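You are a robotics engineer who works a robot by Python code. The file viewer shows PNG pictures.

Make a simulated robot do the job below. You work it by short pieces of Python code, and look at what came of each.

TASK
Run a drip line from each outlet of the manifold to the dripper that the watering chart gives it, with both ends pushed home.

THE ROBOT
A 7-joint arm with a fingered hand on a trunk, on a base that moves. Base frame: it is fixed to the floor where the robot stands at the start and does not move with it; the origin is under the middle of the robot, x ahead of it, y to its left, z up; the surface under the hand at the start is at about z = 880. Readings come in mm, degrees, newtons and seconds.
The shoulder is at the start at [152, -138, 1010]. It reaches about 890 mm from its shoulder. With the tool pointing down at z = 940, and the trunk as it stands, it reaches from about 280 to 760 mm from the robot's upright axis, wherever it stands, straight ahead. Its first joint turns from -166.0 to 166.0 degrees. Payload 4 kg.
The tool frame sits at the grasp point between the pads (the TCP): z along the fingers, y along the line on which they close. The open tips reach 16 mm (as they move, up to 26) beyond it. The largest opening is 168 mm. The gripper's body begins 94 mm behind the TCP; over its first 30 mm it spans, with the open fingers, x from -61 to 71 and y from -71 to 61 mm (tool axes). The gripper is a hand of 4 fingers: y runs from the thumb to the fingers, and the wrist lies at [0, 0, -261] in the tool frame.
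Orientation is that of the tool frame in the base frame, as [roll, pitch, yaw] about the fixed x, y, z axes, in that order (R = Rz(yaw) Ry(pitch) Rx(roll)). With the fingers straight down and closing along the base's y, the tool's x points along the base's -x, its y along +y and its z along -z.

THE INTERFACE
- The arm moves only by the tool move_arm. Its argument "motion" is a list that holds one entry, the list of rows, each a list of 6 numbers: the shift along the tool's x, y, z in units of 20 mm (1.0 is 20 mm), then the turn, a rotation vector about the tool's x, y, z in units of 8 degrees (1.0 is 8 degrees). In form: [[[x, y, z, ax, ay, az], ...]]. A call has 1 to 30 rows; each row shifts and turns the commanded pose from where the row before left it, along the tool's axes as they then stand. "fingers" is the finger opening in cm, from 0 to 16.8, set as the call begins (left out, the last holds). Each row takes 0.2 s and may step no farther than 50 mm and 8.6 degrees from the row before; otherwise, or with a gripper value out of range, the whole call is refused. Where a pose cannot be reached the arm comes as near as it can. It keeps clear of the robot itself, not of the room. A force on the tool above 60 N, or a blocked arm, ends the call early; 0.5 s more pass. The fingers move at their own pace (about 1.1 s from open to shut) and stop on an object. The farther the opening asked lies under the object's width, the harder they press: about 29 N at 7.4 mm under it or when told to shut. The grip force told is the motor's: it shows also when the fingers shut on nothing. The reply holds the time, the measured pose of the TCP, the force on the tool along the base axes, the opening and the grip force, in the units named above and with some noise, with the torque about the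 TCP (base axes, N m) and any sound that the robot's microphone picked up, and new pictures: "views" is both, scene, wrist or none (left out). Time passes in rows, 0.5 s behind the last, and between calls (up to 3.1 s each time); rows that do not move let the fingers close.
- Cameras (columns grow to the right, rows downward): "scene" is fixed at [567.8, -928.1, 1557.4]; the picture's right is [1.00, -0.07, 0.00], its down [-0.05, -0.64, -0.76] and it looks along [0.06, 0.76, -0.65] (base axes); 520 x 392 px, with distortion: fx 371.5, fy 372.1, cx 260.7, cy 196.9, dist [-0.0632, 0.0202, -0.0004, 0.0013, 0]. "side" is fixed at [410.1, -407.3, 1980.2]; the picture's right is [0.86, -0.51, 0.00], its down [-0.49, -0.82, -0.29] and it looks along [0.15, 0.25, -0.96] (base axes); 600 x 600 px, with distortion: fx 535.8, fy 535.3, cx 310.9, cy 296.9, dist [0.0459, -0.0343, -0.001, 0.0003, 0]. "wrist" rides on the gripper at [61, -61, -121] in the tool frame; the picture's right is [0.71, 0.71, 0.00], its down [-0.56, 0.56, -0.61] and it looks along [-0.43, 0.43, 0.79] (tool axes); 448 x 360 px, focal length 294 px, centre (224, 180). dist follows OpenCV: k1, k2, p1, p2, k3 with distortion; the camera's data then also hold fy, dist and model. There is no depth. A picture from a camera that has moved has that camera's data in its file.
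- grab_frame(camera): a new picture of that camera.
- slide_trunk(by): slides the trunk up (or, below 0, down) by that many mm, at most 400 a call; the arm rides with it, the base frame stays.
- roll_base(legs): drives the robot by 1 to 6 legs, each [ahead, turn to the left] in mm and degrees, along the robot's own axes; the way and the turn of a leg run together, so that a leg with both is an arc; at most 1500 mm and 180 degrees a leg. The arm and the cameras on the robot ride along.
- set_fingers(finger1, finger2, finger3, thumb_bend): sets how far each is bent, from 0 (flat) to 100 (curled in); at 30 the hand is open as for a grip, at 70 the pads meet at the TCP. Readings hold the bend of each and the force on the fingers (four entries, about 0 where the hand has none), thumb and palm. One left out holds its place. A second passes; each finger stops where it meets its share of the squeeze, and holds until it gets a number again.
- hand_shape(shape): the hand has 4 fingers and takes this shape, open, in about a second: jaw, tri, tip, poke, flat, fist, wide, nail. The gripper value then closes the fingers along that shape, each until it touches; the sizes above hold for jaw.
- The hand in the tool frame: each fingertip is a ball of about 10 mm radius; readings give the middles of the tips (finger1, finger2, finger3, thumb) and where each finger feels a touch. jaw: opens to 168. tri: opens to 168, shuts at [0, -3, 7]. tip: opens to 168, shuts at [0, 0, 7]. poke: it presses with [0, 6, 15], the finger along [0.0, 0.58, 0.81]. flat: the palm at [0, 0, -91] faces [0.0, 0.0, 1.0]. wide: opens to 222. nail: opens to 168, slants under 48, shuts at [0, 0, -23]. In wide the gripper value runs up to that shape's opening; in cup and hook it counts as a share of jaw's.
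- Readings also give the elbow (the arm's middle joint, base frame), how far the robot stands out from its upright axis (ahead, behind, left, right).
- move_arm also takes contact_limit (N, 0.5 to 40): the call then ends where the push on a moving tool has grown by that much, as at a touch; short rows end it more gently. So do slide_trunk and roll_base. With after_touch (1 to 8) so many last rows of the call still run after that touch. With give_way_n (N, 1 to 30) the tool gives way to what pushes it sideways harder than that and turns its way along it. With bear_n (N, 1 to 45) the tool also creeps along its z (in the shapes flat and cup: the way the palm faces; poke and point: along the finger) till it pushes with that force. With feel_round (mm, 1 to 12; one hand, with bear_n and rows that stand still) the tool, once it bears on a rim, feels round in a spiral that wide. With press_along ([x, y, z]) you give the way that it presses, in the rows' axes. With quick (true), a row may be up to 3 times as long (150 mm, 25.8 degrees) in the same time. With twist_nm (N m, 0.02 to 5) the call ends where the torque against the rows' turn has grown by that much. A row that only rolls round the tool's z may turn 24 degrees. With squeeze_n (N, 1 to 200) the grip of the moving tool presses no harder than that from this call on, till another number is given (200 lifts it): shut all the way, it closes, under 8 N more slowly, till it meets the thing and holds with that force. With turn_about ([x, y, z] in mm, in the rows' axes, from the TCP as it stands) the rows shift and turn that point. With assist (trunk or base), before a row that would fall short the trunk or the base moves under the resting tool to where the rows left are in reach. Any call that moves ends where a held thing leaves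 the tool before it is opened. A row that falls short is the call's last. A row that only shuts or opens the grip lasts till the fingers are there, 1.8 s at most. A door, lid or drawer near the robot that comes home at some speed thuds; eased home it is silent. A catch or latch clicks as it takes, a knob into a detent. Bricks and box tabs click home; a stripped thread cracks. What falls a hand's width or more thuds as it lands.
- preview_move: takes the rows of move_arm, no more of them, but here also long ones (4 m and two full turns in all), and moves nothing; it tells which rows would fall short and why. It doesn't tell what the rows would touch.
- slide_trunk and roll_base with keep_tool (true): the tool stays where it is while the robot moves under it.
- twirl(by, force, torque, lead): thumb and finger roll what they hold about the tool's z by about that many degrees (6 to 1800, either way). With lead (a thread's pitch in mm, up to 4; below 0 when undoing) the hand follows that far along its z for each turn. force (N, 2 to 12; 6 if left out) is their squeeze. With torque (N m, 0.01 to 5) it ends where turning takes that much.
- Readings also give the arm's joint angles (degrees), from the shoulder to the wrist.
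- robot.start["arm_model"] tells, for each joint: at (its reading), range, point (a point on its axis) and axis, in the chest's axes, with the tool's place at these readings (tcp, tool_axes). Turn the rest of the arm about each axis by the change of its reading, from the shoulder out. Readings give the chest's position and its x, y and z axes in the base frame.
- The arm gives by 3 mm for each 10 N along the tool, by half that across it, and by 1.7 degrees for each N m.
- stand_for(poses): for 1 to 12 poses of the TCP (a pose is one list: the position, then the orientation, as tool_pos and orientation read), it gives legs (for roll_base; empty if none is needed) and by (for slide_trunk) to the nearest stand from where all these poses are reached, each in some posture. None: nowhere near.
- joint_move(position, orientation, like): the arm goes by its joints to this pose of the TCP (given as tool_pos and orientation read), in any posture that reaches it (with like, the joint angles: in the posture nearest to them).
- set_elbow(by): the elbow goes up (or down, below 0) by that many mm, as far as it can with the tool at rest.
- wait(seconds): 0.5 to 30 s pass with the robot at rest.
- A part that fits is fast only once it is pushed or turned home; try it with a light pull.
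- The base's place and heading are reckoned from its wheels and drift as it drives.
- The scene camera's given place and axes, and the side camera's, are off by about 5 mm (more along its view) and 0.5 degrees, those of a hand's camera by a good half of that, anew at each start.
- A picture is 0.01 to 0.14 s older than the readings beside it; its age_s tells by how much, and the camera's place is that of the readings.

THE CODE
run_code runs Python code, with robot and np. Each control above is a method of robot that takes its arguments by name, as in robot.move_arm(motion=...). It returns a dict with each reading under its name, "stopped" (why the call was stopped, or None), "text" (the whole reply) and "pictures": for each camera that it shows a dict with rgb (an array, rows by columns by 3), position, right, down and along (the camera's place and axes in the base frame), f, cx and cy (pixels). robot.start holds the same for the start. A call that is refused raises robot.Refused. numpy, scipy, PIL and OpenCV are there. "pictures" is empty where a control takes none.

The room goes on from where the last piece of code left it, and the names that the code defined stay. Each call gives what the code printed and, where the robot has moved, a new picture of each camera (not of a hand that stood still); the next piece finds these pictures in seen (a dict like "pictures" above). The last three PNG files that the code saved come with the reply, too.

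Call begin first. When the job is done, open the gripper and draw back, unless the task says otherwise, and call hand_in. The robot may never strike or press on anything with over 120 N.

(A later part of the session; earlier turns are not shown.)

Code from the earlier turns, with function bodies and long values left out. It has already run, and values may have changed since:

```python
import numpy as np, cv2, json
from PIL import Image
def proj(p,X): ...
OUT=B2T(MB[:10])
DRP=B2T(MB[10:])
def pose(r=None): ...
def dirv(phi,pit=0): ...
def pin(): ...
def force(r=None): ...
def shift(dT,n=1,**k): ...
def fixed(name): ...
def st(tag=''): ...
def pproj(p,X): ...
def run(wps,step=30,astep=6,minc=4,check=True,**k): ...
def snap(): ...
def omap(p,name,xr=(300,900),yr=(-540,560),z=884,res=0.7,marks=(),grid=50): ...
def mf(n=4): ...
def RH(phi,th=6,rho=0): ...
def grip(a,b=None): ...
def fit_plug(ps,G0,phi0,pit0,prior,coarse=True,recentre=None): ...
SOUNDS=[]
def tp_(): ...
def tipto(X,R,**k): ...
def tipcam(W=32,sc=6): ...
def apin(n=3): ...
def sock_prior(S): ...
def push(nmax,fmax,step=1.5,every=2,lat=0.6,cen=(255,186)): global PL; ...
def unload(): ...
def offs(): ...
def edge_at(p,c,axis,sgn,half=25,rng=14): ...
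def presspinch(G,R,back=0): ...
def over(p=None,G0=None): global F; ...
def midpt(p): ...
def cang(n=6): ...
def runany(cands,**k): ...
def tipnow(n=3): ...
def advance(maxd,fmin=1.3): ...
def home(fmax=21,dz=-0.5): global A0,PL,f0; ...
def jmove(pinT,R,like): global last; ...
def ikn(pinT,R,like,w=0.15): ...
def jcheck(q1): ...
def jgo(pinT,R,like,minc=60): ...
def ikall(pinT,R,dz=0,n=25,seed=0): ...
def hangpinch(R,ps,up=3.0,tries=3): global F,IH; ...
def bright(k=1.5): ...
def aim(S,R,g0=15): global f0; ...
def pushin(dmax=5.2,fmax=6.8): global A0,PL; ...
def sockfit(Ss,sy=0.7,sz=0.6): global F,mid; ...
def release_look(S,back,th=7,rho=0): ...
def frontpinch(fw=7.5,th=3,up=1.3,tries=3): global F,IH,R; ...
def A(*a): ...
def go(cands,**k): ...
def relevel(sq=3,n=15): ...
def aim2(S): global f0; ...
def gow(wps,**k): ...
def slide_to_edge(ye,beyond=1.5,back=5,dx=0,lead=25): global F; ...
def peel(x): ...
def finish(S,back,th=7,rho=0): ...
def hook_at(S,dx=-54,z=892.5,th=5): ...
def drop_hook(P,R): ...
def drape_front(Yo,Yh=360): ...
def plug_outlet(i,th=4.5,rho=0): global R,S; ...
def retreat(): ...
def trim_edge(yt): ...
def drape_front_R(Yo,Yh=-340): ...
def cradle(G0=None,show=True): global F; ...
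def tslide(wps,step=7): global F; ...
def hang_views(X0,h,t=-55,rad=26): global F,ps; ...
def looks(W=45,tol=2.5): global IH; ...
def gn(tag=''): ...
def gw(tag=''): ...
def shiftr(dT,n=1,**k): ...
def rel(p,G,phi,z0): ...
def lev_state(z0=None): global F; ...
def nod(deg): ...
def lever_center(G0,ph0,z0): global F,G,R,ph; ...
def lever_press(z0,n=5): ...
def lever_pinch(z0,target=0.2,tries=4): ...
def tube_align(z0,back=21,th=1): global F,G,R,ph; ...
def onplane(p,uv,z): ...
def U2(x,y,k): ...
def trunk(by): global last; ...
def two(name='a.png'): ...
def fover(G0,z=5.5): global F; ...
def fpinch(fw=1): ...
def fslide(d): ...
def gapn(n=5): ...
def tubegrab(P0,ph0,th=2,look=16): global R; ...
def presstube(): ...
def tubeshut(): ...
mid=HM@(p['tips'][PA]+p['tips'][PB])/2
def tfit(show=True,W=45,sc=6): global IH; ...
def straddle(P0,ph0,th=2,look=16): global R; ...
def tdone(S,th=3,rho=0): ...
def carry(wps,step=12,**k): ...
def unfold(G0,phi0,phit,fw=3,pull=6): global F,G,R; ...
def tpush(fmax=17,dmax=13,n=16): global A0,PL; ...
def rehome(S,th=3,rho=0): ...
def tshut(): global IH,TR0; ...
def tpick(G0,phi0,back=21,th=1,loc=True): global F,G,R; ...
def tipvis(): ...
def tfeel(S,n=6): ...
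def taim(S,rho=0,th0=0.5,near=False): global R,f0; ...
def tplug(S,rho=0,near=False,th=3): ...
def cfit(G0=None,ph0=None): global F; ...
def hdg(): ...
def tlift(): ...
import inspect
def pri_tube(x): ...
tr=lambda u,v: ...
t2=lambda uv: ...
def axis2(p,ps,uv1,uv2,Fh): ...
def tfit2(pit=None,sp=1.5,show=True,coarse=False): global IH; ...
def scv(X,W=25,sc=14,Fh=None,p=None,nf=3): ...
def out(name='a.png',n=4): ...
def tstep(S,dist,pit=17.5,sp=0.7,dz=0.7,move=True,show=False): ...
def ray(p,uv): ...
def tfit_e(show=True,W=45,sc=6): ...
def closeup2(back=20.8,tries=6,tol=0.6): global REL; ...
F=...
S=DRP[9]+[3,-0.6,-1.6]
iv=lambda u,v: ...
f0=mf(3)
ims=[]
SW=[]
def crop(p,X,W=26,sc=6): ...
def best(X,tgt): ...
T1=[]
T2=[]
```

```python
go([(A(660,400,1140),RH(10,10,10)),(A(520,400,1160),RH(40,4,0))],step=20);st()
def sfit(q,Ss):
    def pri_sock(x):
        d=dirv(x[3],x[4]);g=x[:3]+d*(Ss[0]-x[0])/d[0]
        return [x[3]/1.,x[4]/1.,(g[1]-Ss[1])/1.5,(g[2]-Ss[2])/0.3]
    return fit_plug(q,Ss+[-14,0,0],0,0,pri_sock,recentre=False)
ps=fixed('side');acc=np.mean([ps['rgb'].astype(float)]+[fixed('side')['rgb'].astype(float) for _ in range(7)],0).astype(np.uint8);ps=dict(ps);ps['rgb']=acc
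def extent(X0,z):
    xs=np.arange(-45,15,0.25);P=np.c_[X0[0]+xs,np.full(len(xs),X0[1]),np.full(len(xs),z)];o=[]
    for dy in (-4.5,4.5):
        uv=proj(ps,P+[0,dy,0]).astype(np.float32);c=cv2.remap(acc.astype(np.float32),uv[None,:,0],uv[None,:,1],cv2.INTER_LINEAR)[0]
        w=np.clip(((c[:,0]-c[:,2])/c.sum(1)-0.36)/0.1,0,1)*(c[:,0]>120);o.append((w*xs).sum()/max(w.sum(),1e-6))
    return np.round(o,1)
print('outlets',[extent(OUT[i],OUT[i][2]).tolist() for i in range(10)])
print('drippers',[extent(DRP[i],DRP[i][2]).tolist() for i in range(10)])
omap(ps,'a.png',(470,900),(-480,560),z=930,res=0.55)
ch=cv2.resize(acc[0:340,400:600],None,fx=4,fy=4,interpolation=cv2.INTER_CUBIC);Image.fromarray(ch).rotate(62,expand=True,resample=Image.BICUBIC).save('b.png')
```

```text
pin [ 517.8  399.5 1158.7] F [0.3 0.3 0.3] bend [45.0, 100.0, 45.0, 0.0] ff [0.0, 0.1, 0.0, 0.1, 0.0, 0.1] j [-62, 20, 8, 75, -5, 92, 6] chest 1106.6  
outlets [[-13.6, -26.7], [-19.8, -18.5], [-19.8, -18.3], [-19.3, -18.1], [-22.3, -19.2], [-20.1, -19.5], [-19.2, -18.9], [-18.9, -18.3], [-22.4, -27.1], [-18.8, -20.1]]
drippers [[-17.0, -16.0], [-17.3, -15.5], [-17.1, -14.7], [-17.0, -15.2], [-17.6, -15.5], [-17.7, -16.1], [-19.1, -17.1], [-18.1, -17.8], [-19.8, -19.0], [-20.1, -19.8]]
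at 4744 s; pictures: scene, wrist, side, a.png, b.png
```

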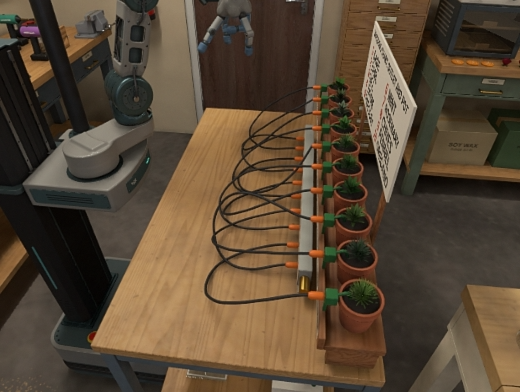

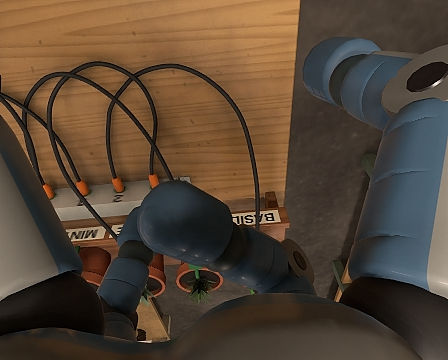

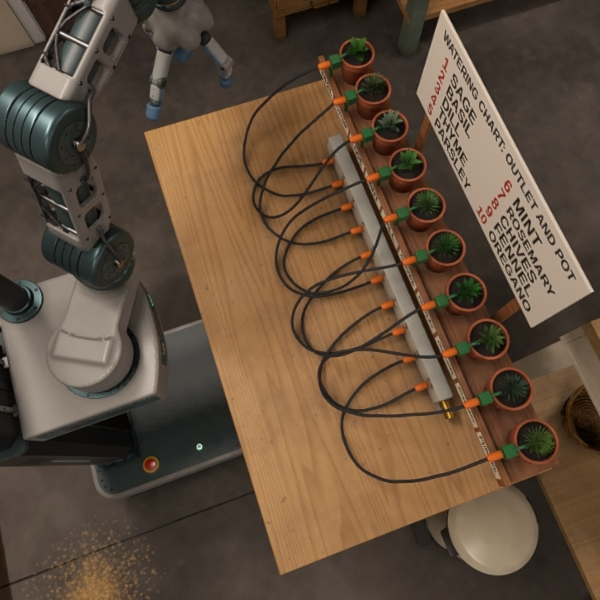

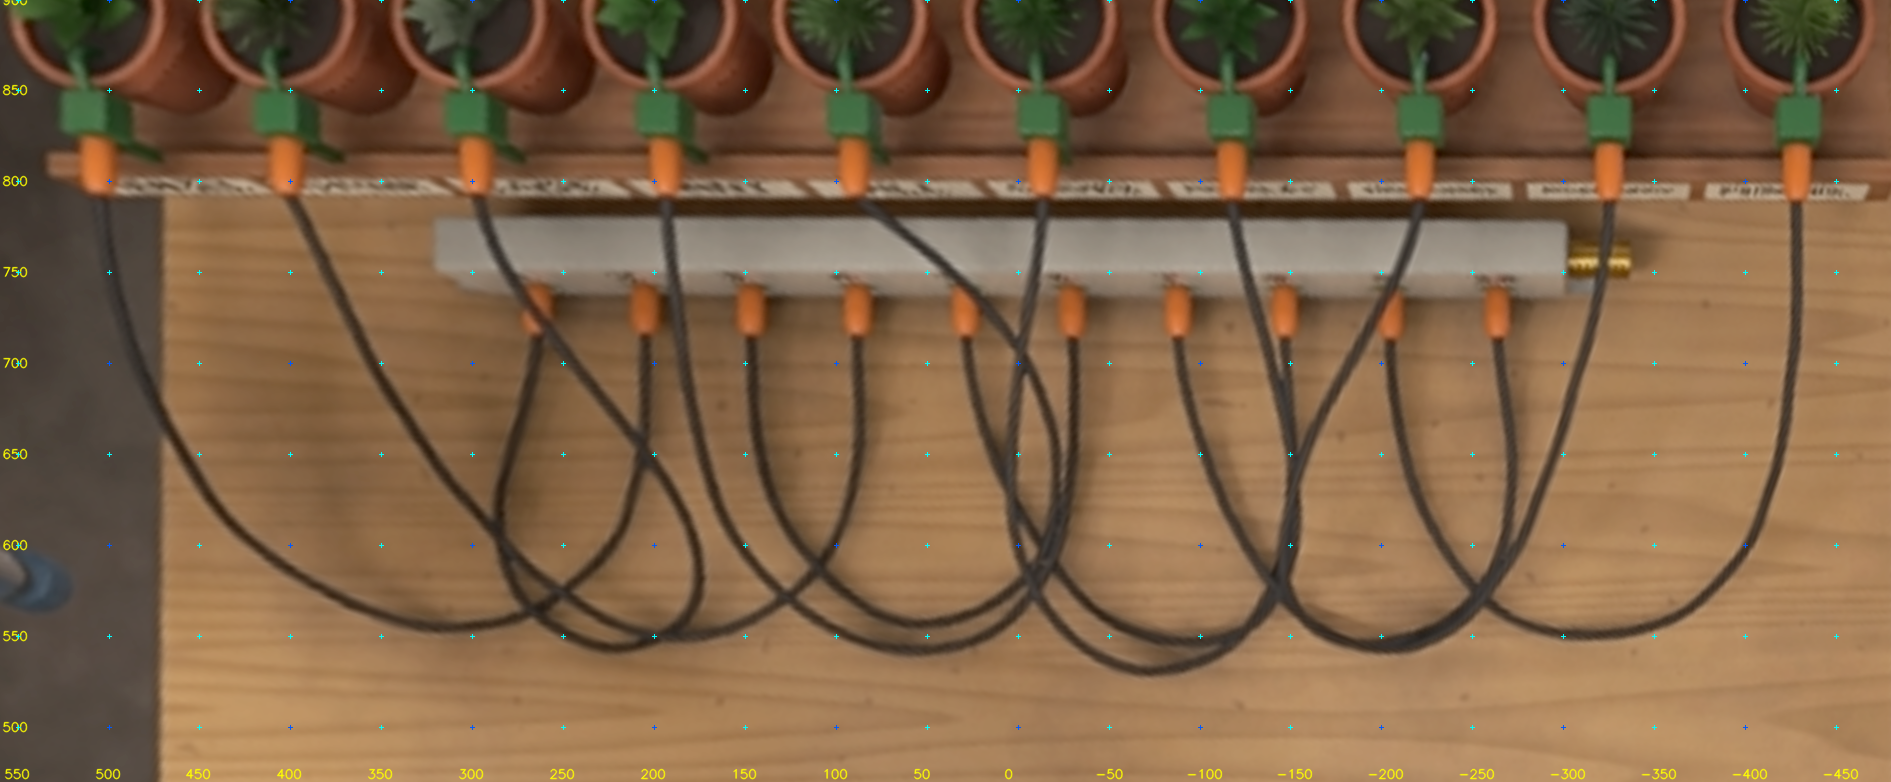

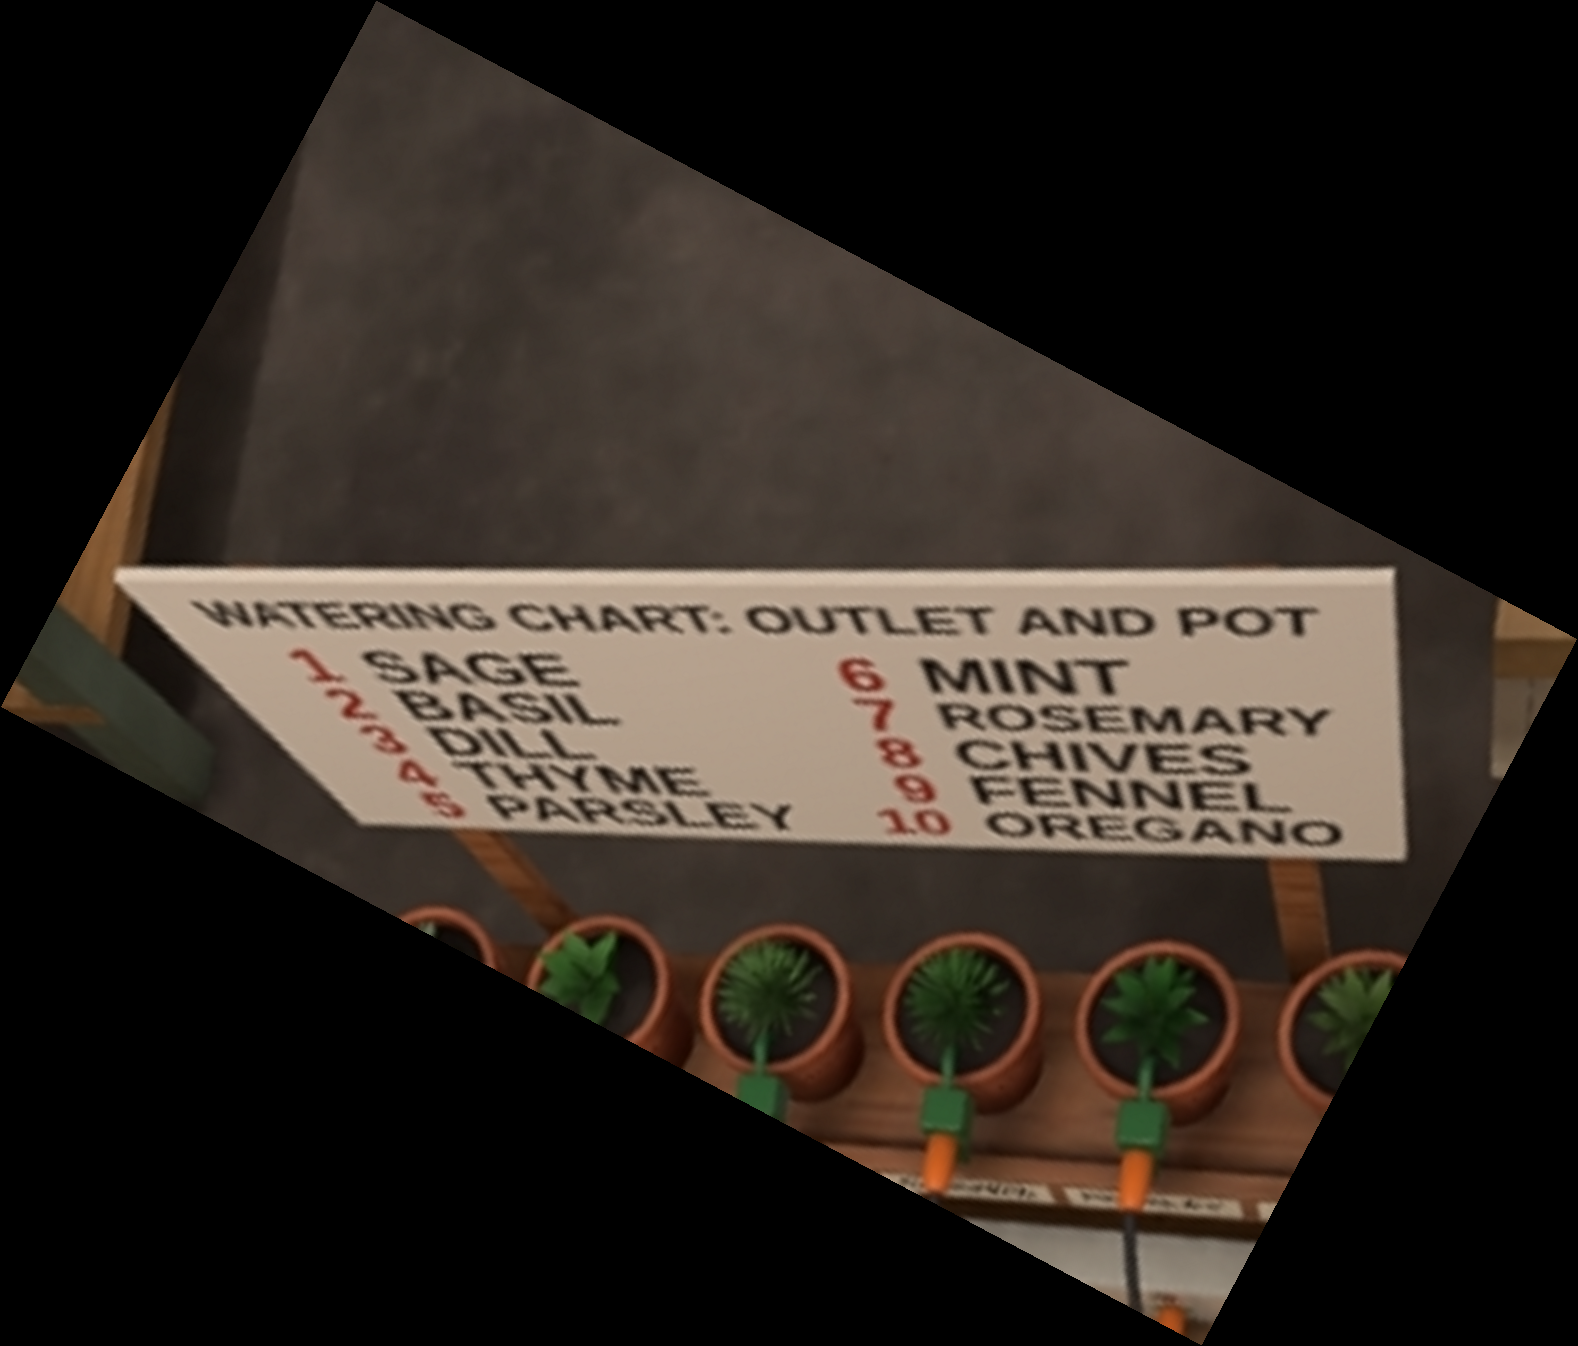

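```python
def rear(X0):
    xs=np.arange(-45,-24,0.1);o=[]
    for dy in (-2,0,2):
        P=np.c_[X0[0]+xs,np.full(len(xs),X0[1]+dy),np.full(len(xs),X0[2])];uv=proj(ps,P).astype(np.float32)
        c=cv2.remap(acc.astype(np.float32),uv[None,:,0],uv[None,:,1],cv2.INTER_LINEAR)[0];v=c[:,0]-c[:,2];k=np.where(v<0.5*v[-25:].mean())[0]
        o.append(xs[k[-1]] if len(k) else np.nan)
    return round(float(np.nanmedian(o)),1)
print('outlet rear',[rear(OUT[i]) for i in range(10)]);print('dripper rear',[rear(DRP[i]) for i in range(10)])
T_=[]
for i in (7,8,9):
    for q in SW:
        c=pproj(q,OUT[i]+[-6,0,0])
        if 25<c[0]<290 and 22<c[1]<150:
            im=crop(q,OUT[i]+[-6,0,0],W=21,sc=7)
            if im is not None: cv2.putText(im,'o%d'%(i+1),(5,22),0,0.8,(0,255,255),2);T_.append(im)
T_+= [np.zeros_like(T_[0])]*((-len(T_))%5)
Image.fromarray(np.vstack([np.hstack(T_[i:i+5]) for i in range(0,len(T_),5)])).save('a.png')
```

```text
outlet rear [-34.4, -32.5, -32.9, -33.0, -33.5, -33.9, -33.6, -33.7, -35.0, -34.3]
dripper rear [-31.1, -32.4, -31.7, -31.9, -32.6, -32.2, -33.7, -33.3, -34.7, -35.0]
at 4744 s; pictures: a.png
```

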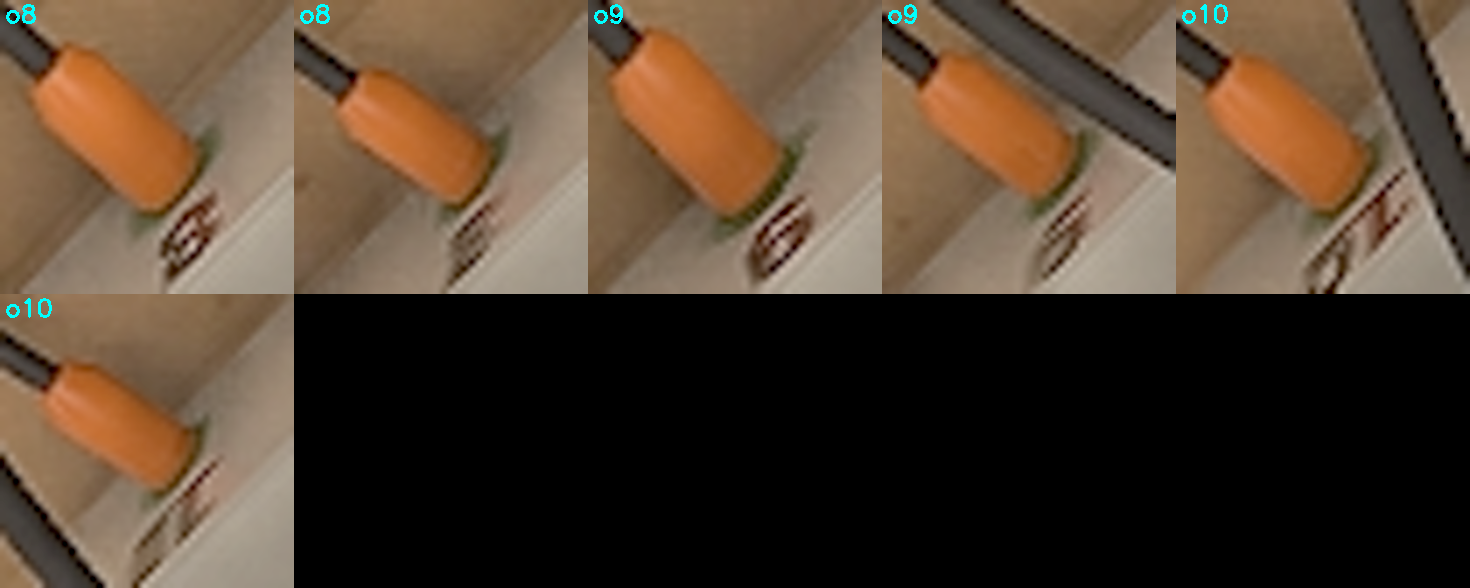

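```python
def sfit(q,Ss,dx=-14):
    def pri_sock(x):
        d=dirv(x[3],x[4]);g=x[:3]+d*(Ss[0]-x[0])/d[0]
        return [x[3]/0.3,x[4]/0.3,(g[1]-Ss[1])/3,(g[2]-Ss[2])/0.03]
    return fit_plug(q,Ss+[dx,0,0],0,0,pri_sock,recentre=False)
for k,q in enumerate(SW):
    row=[]
    for i in range(10):
        c=pproj(q,OUT[i]+[-14,0,0])
        if 20<c[0]<290 and 16<c[1]<165:
            try: Fq=sfit(q,OUT[i])
            except Exception as e: Fq=None
            if Fq: row.append('o%d %.1f (y %.1f r %.2f n %d)'%(i+1,Fq['G'][0]-OUT[i][0],Fq['G'][1]-OUT[i][1],Fq['rms'],Fq['n']))
    print(k,' | '.join(row))
```

```text
0 
1 
2 o9 -14.3 (y -1.1 r 0.32 n 70) | o10 -13.1 (y -1.4 r 0.35 n 65)
3 o7 -12.5 (y -0.8 r 0.33 n 67) | o8 -12.3 (y -1.0 r 0.34 n 60) | o9 -13.9 (y -0.2 r 0.23 n 53) | o10 -12.4 (y -0.7 r 0.36 n 49)
4 o6 -13.4 (y -0.5 r 0.33 n 68) | o7 -12.1 (y -0.5 r 0.31 n 54) | o8 -11.6 (y -0.5 r 0.34 n 51) | o9 -12.6 (y -0.4 r 0.34 n 49)
5 o4 -12.1 (y -0.2 r 0.34 n 62) | o5 -12.1 (y -1.2 r 0.33 n 57) | o6 -14.3 (y -1.1 r 0.34 n 25) | o7 -11.3 (y -2.0 r 0.36 n 49) | o8 -11.8 (y -1.5 r 0.36 n 44)
6 o3 -11.0 (y 1.4 r 0.34 n 60) | o4 -10.7 (y 1.4 r 0.30 n 52) | o5 -10.5 (y 0.4 r 0.37 n 50) | o6 -11.7 (y -0.8 r 0.38 n 47)
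7 o1 -11.9 (y 0.4 r 0.33 n 64) | o2 -11.7 (y -0.7 r 0.35 n 60) | o3 -11.5 (y 0.1 r 0.32 n 53) | o4 -13.9 (y -1.5 r 0.33 n 50) | o5 -11.3 (y -0.9 r 0.36 n 47)
8 o1 -12.8 (y 0.9 r 0.33 n 54) | o2 -12.4 (y -0.1 r 0.36 n 52)
9
at 4744 s; pictures: none, as the robot has not moved
```

```python
def faceview(q,Ss,h=16,res=0.1):
    ys=np.arange(h,-h,-res);zs=np.arange(h,-h,-res);Y,Z=np.meshgrid(ys,zs);P=np.stack([np.full(Y.shape,Ss[0]),Ss[1]+Y,Ss[2]+Z],-1)
    uv=pproj(q,P).astype(np.float32);return cv2.remap(q['rgb'],uv[...,0],uv[...,1],cv2.INTER_CUBIC)
T1=[];PR=[]
for i in range(10):
    Ss=DRP[i]+[3,-0.6,-1.6];q=best(Ss+[-9,0,0],A(250,130));im=faceview(q,Ss);v=Ss-q['position']
    g=im.astype(float);org=(g[...,0]>1.25*g[...,1])&(g[...,1]>1.5*g[...,2])&(g[...,0]>70)
    im=(255*np.clip(im/160.,0,1)**0.75).astype(np.uint8)
    for z in range(-15,16,5): cv2.line(im,(0,160-z*10),(12,160-z*10),(0,255,255),1)
    cv2.putText(im,'d%d %.2f'%(i+1,-v[2]/v[0]),(15,22),0,0.7,(0,255,255),2);T1.append(im)
Image.fromarray(np.vstack([np.hstack(T1[:5]),np.hstack(T1[5:])])).save('a.png')
```

```text
at 4744 s; pictures: a.png
```

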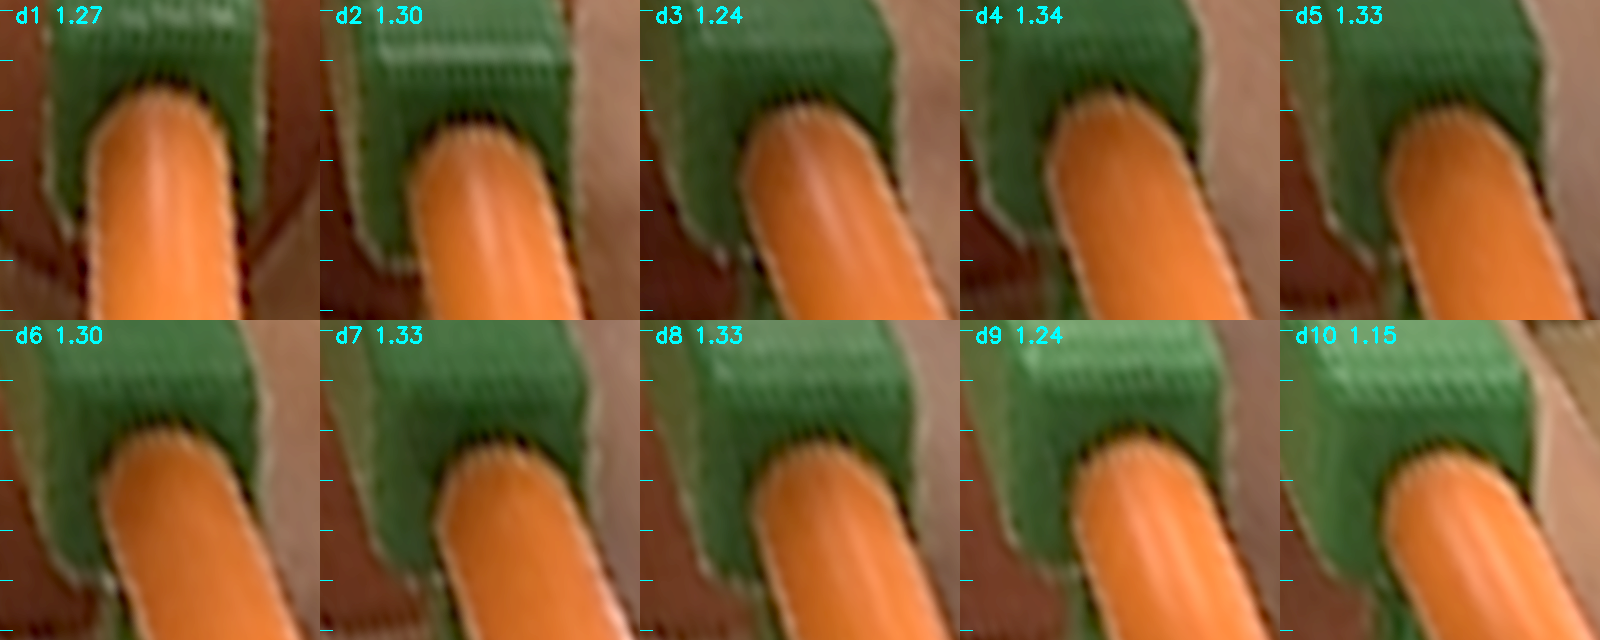

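```python
for i,opts in [(1,[(3,0),(3,15),(6,15),(8,15)]),(3,[(3,0)]),(6,[(3,0)]),(7,[(3,0),(6,-8)]),(8,[(6,-10),(8,-15)]),(9,[(10,-20),(12,-15)])]:
    Ss=DRP[i]+[3,-0.6,-1.6]
    print(i+1,[(th,rho,ikall(Ss+[-29,0,1],RH(0,th,rho),n=5)[:1]) for th,rho in opts])
```

```text
2 [(3, 0, [(19, [-30, 3, 59, 22, -13, 96, 41])]), (3, 15, []), (6, 15, [(48, [-20, -2, 40, 58, -31, 67, 53])]), (8, 15, [(52, [-21, -2, 37, 64, -24, 63, 47])])]
4 [(3, 0, [(41, [-15, 0, 30, 73, 3, 74, 12])])]
7 [(3, 0, [(41, [13, 0, 29, 75, -2, 74, -11])])]
8 [(3, 0, [(37, [22, 0, 36, 63, -5, 78, -16])]), (6, -8, [(48, [15, 2, 30, 74, 15, 67, -32])])]
9 [(6, -10, [(44, [23, 0, 39, 59, 21, 71, -44])]), (8, -15, [(53, [19, 3, 35, 68, 24, 62, -45])])]
10 [(10, -20, [(54, [26, 2, 42, 56, 26, 60, -54])]), (12, -15, [(52, [31, 0, 42, 56, 14, 63, -46])])]
at 4744 s; pictures: none, as the robot has not moved
```

```python
def bottom(i,th=3,rho=0,fmax=13.5,g=62):
    global F,mid
    Ss=DRP[i]+[3,-0.6,-1.6];R_=RH(0,th,rho);u=-R_[:,2];u=A(0,u[1],u[2]);u/=np.linalg.norm(u);look=Ss+[-42,0,0]+13*u
    go([(Ss+[-70,0,0]+A(0,u[1]*70,90),R_)],step=25);grip(g)
    go([(Ss+[-46,0,0]+40*u,R_)],step=12,contact_limit=3,minc=0);run([(look,R_)],step=5,astep=2,minc=-4,check=False,contact_limit=3)
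    sockfit(Ss,sy=1.5,sz=1.2);e0=F['G']-Ss;print('d%d before G-S'%(i+1),e0)
    if F['rms']>0.5 or not(-20<e0[0]<-12) or np.abs(e0[1:]).max()>3.5: raise RuntimeError('plug fit')
    grip(64);n0=len(SOUNDS);home(fmax=fmax);del ims[-2:];grip(g)
    run([(look,R_)],step=4,astep=2,minc=-4,check=False);sockfit(Ss,sy=1.5,sz=1.2);print('d%d after G-S'%(i+1),F['G']-Ss,SOUNDS[n0:])
    shiftr(u*45+[-20,0,10],n=6,contact_limit=3)
ims=[]
try:
    go([(A(640,370,1130),RH(10,6,12))],step=20)
    bottom(1,6,15);bottom(3,3,0)
finally: out()
```

```text
G [ 785.1  341.1 1019.1] phi -0.8 pit 0.0 rms 0.15 n 60
G-mid [ 24.7   2.8 -12.8]
d2 before G-S [-15.6   0.7  -0.1]
T pin [ 766.8  341.  1017.4] F [-0.6 -0.2 -0.2] b [70.0, 70.0] ff [1.5, 0.8] tips [ 9.8 -6.7] [-10.7  -6.5] gap 20.5 touch [[5.7, 5.3, -6.9], [5.8, -4.2, -6.8]] 
   0 [0.5 0.3 1.1] F [-4.4 -0.2  0.5] 19.6
   1 [0.5 0.3 1.4] F [-9.2 -1.4  0.3] 20.2
   2 [0.9 0.7 1.2] F [-12.9  -2.2   0.4] 20.2
   3 [ 1.5  1.5 -0.2] F [-14.8  -1.6   0.3] 20.2
unloaded [-1.4  2.1  0.8]
NO SNAP
G [ 785.3  338.7 1019.1] phi 0.2 pit -0.2 rms 0.22 n 65
G-mid [ 26.    1.4 -12.5]
d2 after G-S [-15.4  -1.7  -0.1] []
G [ 785.5  150.1 1019.3] phi -0.2 pit 0.2 rms 0.19 n 97
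G-mid [ 27.2  -0.3 -13.2]
d4 before G-S [-15.2  -0.4   0.1]
T pin [ 767.4  151.  1018.5] F [-0.5 -0.   0. ] b [69.0, 70.0] ff [1.4, 1.6] tips [11.7 -5.4] [-11.3  -5.8] gap 23.0 touch [[3.0, 5.2, -6.7], [3.9, -4.0, -6.4]] 
   0 [ 0.5  0.5 -0.1] F [-4.1 -0.3 -0.4] 23.0
   1 [ 0.8  0.4 -0.2] F [-6.2  0.1  0.1] 23.0
   2 [ 2.2 -1.  -1. ] F [-11.1  -0.5  -0.4] 23.0
   3 [ 2.5 -0.8 -0.5] F [-13.4  -0.9   0. ] 23.0
   4 [ 1.6 -0.  -0.8] F [-17.6  -1.9  -0.8] 23.0
unloaded [-0.1  0.6 -0.3]
NO SNAP
G [ 785.6  149.6 1019.4] phi 0.2 pit -0.4 rms 0.17 n 95
G-mid [ 28.9  -1.8 -11.3]
d4 after G-S [-15.2  -1.    0.2] []
at 4811 s; pictures: scene, wrist, side, a.png
```

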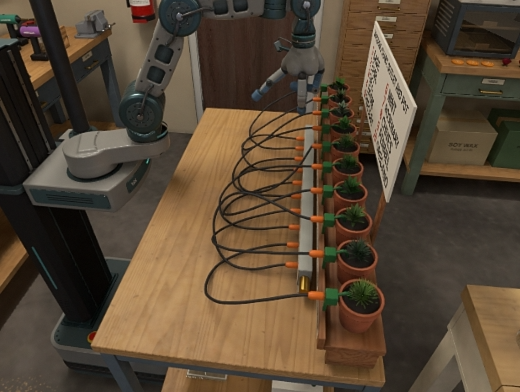

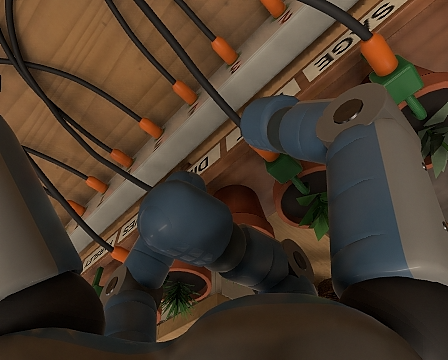

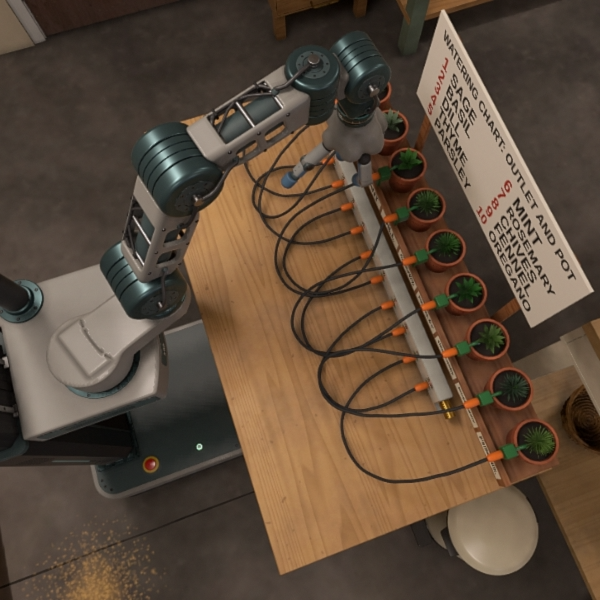

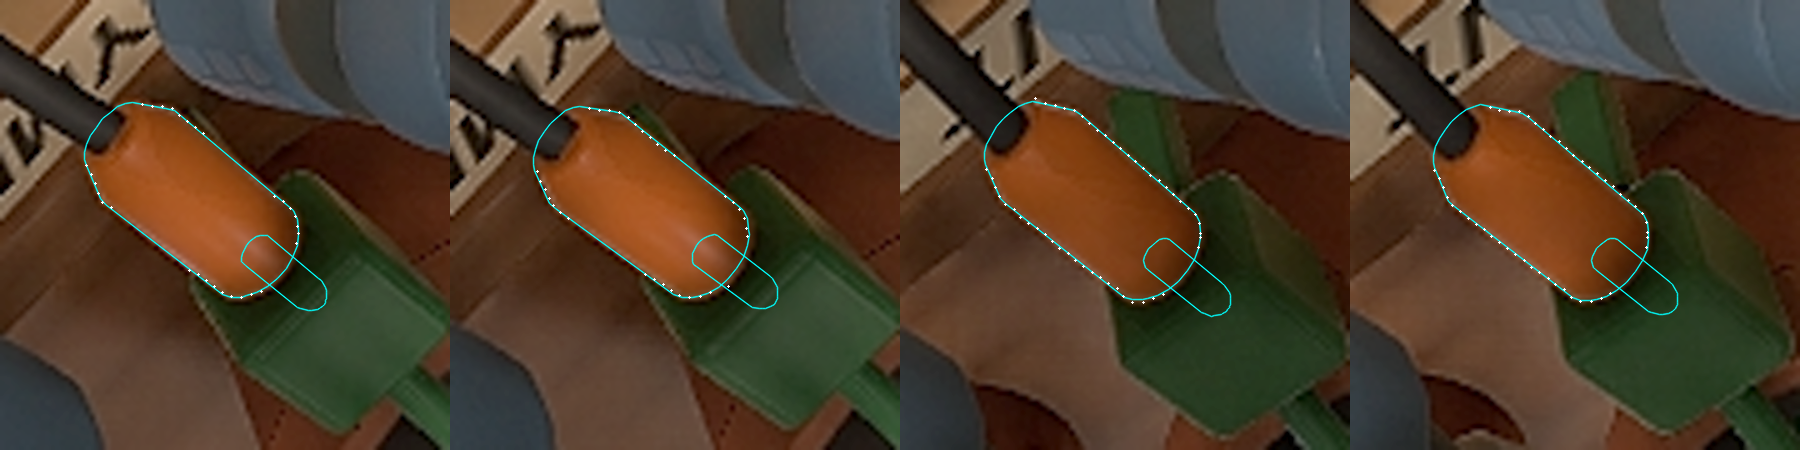

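```python
ims=[]
try:
    go([(A(715,150,1115),RH(0,4)),(A(715,-100,1115),RH(0,4))],step=25)
    bottom(6,3,0,fmax=12.5);bottom(7,6,-8,fmax=12.5)
finally: out()
```

```text
G [ 784.  -133.7 1019.3] phi -0.1 pit -0.0 rms 0.17 n 97
G-mid [ 25.3   0.5 -13.6]
d7 before G-S [-16.7   0.5   0.1]
T pin [ 765.6 -135.3 1018.3] F [-0.3  0.5 -0.2] b [69.0, 69.0] ff [0.7, 0.2] tips [10.9 -5.9] [-11.7  -6.5] gap 22.6 touch [[5.3, 4.1, -7.5]] 
   0 [ 0.5  1.1 -0. ] F [-3.  -0.4  0.1] 23.4
   1 [-0.1  0.6  1. ] F [-7.3 -0.3  0.4] 23.4
   2 [ 2.8 -1.7  0.4] F [-9.2  0.2  0.2] 22.8
   3 [ 3.8 -0.5  0.7] F [-11.   -0.2   0.4] 22.8
   4 [4.1 0.9 0.2] F [-14.   -0.4   0.4] 21.9
unloaded [-0.5 -0.4 -0.1]
NO SNAP
G [ 786.1 -136.3 1019.5] phi 0.2 pit -0.2 rms 0.14 n 95
G-mid [ 28.   -1.  -13.6]
d7 after G-S [-14.6  -2.1   0.3] []
G [ 785.5 -229.5 1019.1] phi -1.2 pit 0.3 rms 0.21 n 95
G-mid [ 26.1  -1.1 -13.1]
d8 before G-S [-15.2  -0.4  -0.1]
T pin [ 765.8 -229.7 1019.9] F [-0.1  0.2  0. ] b [69.0, 70.0] ff [0.1, 0.2] tips [12.3 -6.2] [-11.1  -6.3] gap 23.4 touch None 
   0 [ 2.1  0.2 -1.3] F [-4.8 -0.   0.5] 20.7
   1 [1.4 0.6 0.4] F [-6.7  0.6 -0.1] 20.7
   2 [ 2.  -0.7 -0.8] F [-9.6  0.3 -0.2] 20.7
   3 [ 3.7 -1.3 -0.8] F [-13.    0.5  -0.7] 20.7
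STOPPED: stopped in row 2: the held thing left the tool; the commanded pose is now the measured one
unloaded [-1.2 -0.  -0.7]
NO SNAP
G [ 786.8 -230.  1019.4] phi 0.0 pit -0.4 rms 0.20 n 93
G-mid [ 26.6  -4.  -13. ]
d8 after G-S [-13.9  -0.9   0.2] []
at 4878 s; pictures: scene, wrist, side, a.png
```

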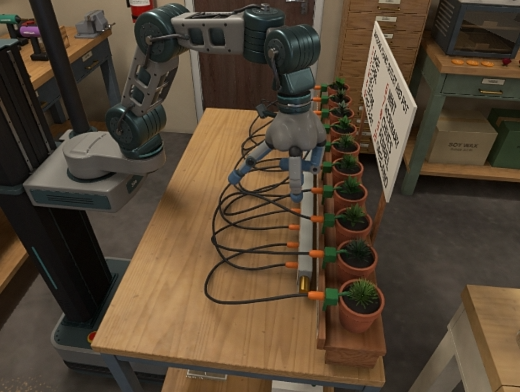

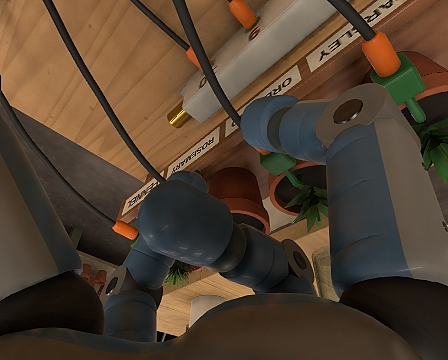

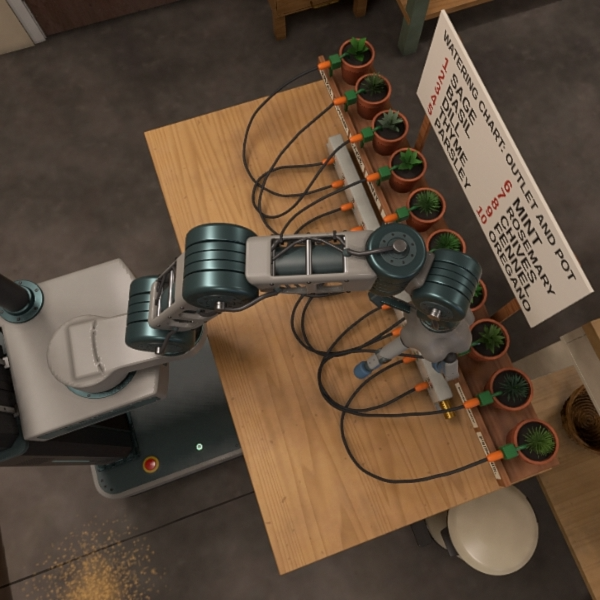

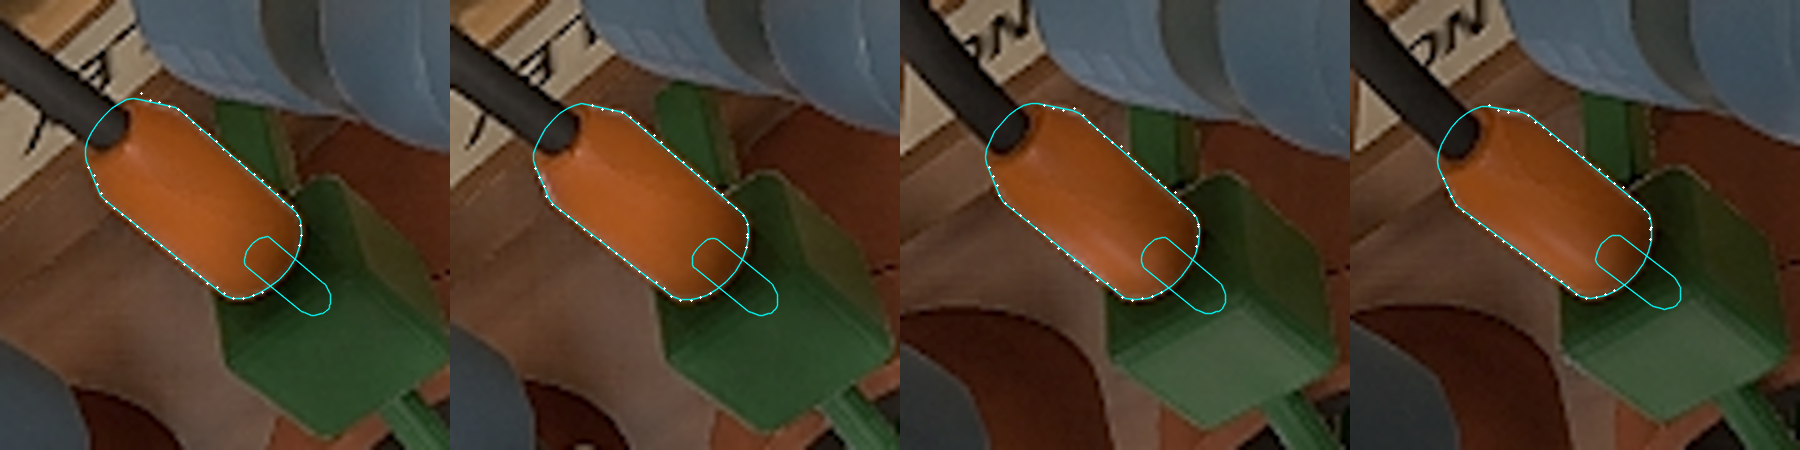

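```python
ims=[]
try:
    go([(A(720,-240,1110),RH(0,7,-8))],step=25)
    bottom(8,7,-10,fmax=12.5,g=63)
    go([(A(715,-330,1112),RH(0,11,-14))],step=25)
    bottom(9,12,-15,fmax=12.5,g=63)
finally: out()
```

```text
no: would fall short: row 3 (row 3: the arm can't take that pose from this posture; short by 23.0 mm and 1.0 degre
Traceback (most recent call last):
  File "code192", line 3, in go
    r=runany(cands,**k)
  File "code149", line 6, in runany
    raise err
  File "code149", line 4, in runany
    try: return run(wp,**k)
                ~~~^^^^^^^^
  File "code33", line 46, in run
    if 'every row' not in pr['text']: raise RuntimeError(pr['text'][:400])
                                      ^^^^^^^^^^^^^^^^^^^^^^^^^^^^^^^^^^^^
RuntimeError: would fall short: row 3 (row 3: the arm can't take that pose from this posture; short by 23.0 mm and 1.0 degrees; another posture of the arm reaches the last pose; with assist the robot looks for a place from which the rows are in reach)
fingertips at the last pose, as now bent (base frame): [[662.0, -421.0, 1104.0], [629.0, -431.0, 1164.0], [652.0, -471.0, 1114.0], [532.0, -421.0, 1115.0]]
at 4879 s; pictures: scene, wrist, side
```

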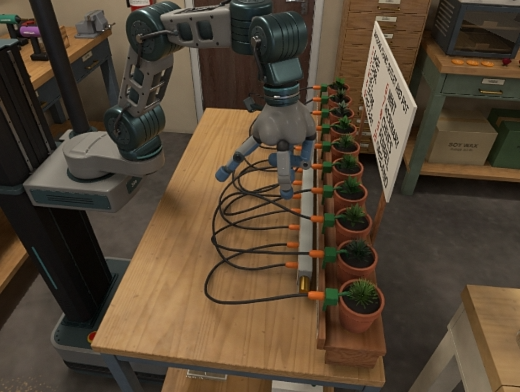

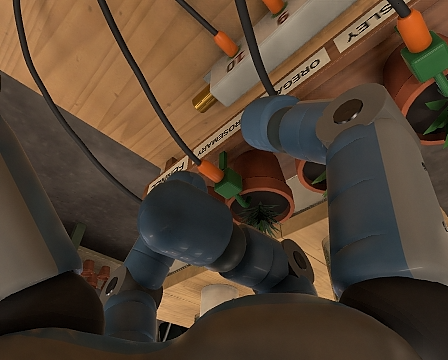

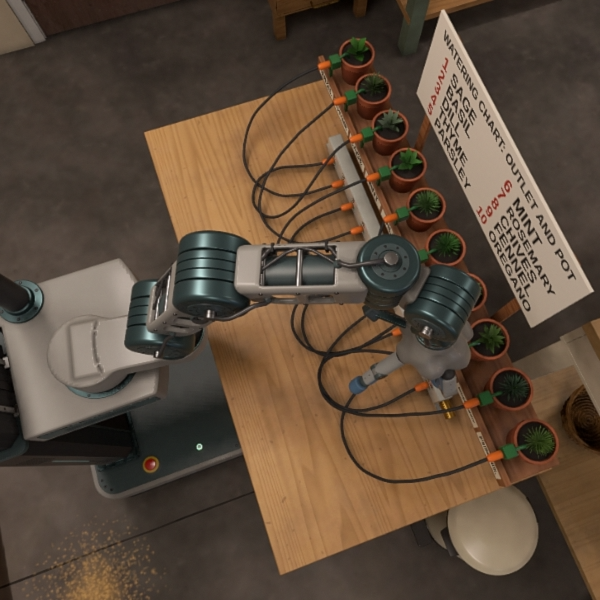

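```python
ims=[];st()
try:
    go([(A(670,-240,1130),RH(0,7,-8))],step=25)
    jgo(A(690,-305,1120),RH(0,7,-10),[30,-10,30,65,20,75,-40],minc=50);st()
    bottom(8,7,-10,fmax=12.5,g=63)
finally: out()
```

```text
pin [ 720.3 -240.9 1111.5] F [ 0.3 -0.9  0.3] bend [62.0, 100.0, 62.0, 0.0] ff [0.0, 0.1, 0.0, 0.0, 0.1, 0.0] j [7, 14, 20, 69, 27, 80, -50] chest 1103.9  
 pin [ 690.2 -304.4 1120.6] F [-0.3  0.4 -0.6] bend [62.0, 100.0, 62.0, 0.0] ff [0.1, 0.0, 0.0, 0.0, 0.1, 0.1] j [26, -5, 18, 71, 35, 79, -57] chest 1103.7  
   no: would fall short: row 2 (row 2: the arm can't take that pose from this posture; short by 16.0 mm and 0.0 degre
Traceback (most recent call last):
  File "code192", line 3, in go
    r=runany(cands,**k)
  File "code149", line 6, in runany
    raise err
  File "code149", line 4, in runany
    try: return run(wp,**k)
                ~~~^^^^^^^^
  File "code33", line 46, in run
    if 'every row' not in pr['text']: raise RuntimeError(pr['text'][:400])
                                      ^^^^^^^^^^^^^^^^^^^^^^^^^^^^^^^^^^^^
RuntimeError: would fall short: row 2 (row 2: the arm can't take that pose from this posture; short by 16.0 mm and 0.0 degrees; another posture of the arm reaches the last pose; with assist the robot looks for a place from which the rows are in reach)
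fingertips at the last pose, as now bent (base frame): [[661.0, -421.0, 1104.0], [629.0, -430.0, 1165.0], [651.0, -471.0, 1114.0], [531.0, -420.0, 1115.0]]
at 4881 s; pictures: scene, wrist, side
```

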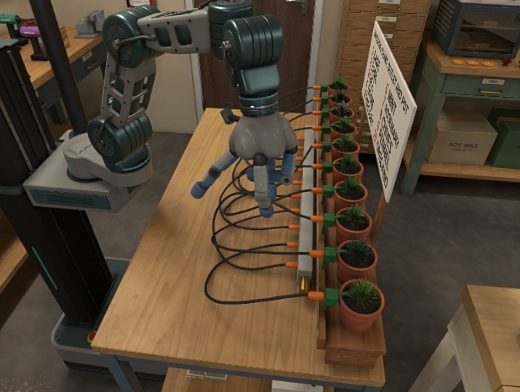

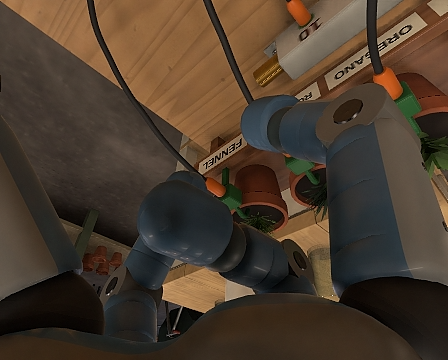

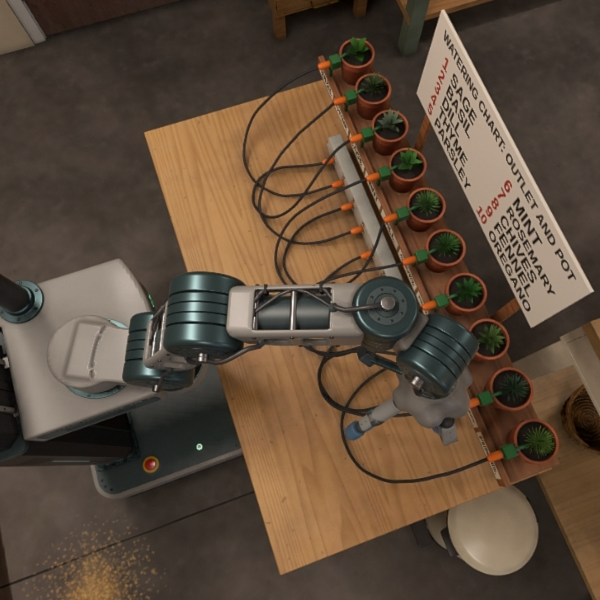

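```python
src=inspect.getsource(bottom).replace("Ss+[-70,0,0]+A(0,u[1]*70,90)","Ss+[-85,0,0]+A(0,u[1]*55,62)").replace("Ss+[-46,0,0]+40*u","Ss+[-52,0,0]+35*u").replace("shiftr(u*45+[-20,0,10]","shiftr(u*40+[-35,0,5]");exec(src)
ims=[]
try:
    bottom(8,8,-12,fmax=12.5,g=63)
    go([(A(690,-330,1090),RH(0,11,-14)),(A(690,-400,1085),RH(0,12,-17))],step=15)
    bottom(9,12,-17,fmax=12.5,g=63)
finally: out()
```

```text
G [ 783.6 -323.8 1019.1] phi -0.8 pit 0.2 rms 0.19 n 85
G-mid [ 24.5  -1.5 -12.2]
d9 before G-S [-17.1   0.2  -0.1]
T pin [ 765.3 -322.8 1019.5] F [ 0.1  0.4 -0.4] b [70.0, 69.0] ff [0.2, 0.2] tips [11.5 -6.6] [-10.9  -6.8] gap 22.4 touch None 
   0 [ 0.1 -1.1 -0.6] F [-3.8  0.2  0.9] 23.5
   1 [ 1.  -0.2  0.9] F [-5.2 -0.3  0.3] 23.5
   2 [ 1.6 -0.6  0.5] F [-7.8  0.1  0.7] 23.5
   3 [ 2.5 -0.4 -0. ] F [-10.    0.    0.7] 23.5
   4 [ 3.8 -2.  -0.4] F [-12.7   0.2   1. ] 21.7
STOPPED: stopped in row 2: the held thing left the tool; the commanded pose is now the measured one
unloaded [-0.6 -0.7  0.9]
NO SNAP
G [ 786.1 -324.9 1019.5] phi -0.7 pit 0.2 rms 0.22 n 84
G-mid [ 27.4  -1.8 -12.9]
d9 after G-S [-14.6  -0.9   0.3] []
G [ 783.3 -419.4 1019.1] phi -0.6 pit 0.4 rms 0.25 n 67
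G-mid [ 24.8  -2.4 -13.7]
d10 before G-S [-17.5  -0.4  -0.1]
T pin [ 765.3 -418.  1019.2] F [ 0.  -0.8  0.1] b [70.0, 69.0] ff [0.2, 0.3] tips [11.6 -5.7] [-10.4  -5.9] gap 22.0 touch [[6.1, -3.7, -7.6]] 
   0 [ 0.4 -0.  -0. ] F [-2.6  0.9  0.3] 19.9
   1 [ 0.5 -0.3  0.2] F [-6.   0.7 -0.1] 19.9
   2 [ 2.9 -0.3  0.1] F [-8.5  0.7 -0.1] 19.9
   3 [ 4.  -2.2 -0. ] F [-11.1   0.8   0.2] 19.9
   4 [ 3.4 -2.  -0.8] F [-14.5   1.1   1.2] 19.9
STOPPED: stopped in row 2: the held thing left the tool; the commanded pose is now the measured one
unloaded [-0.6 -0.3 -0.1]
NO SNAP
G [ 785.6 -419.  1019.3] phi -0.8 pit 0.1 rms 0.32 n 89
G-mid [ 26.3  -5.3 -12.6]
d10 after G-S [-15.1  -0.1   0. ] []
at 4947 s; pictures: scene, wrist, side, a.png
```

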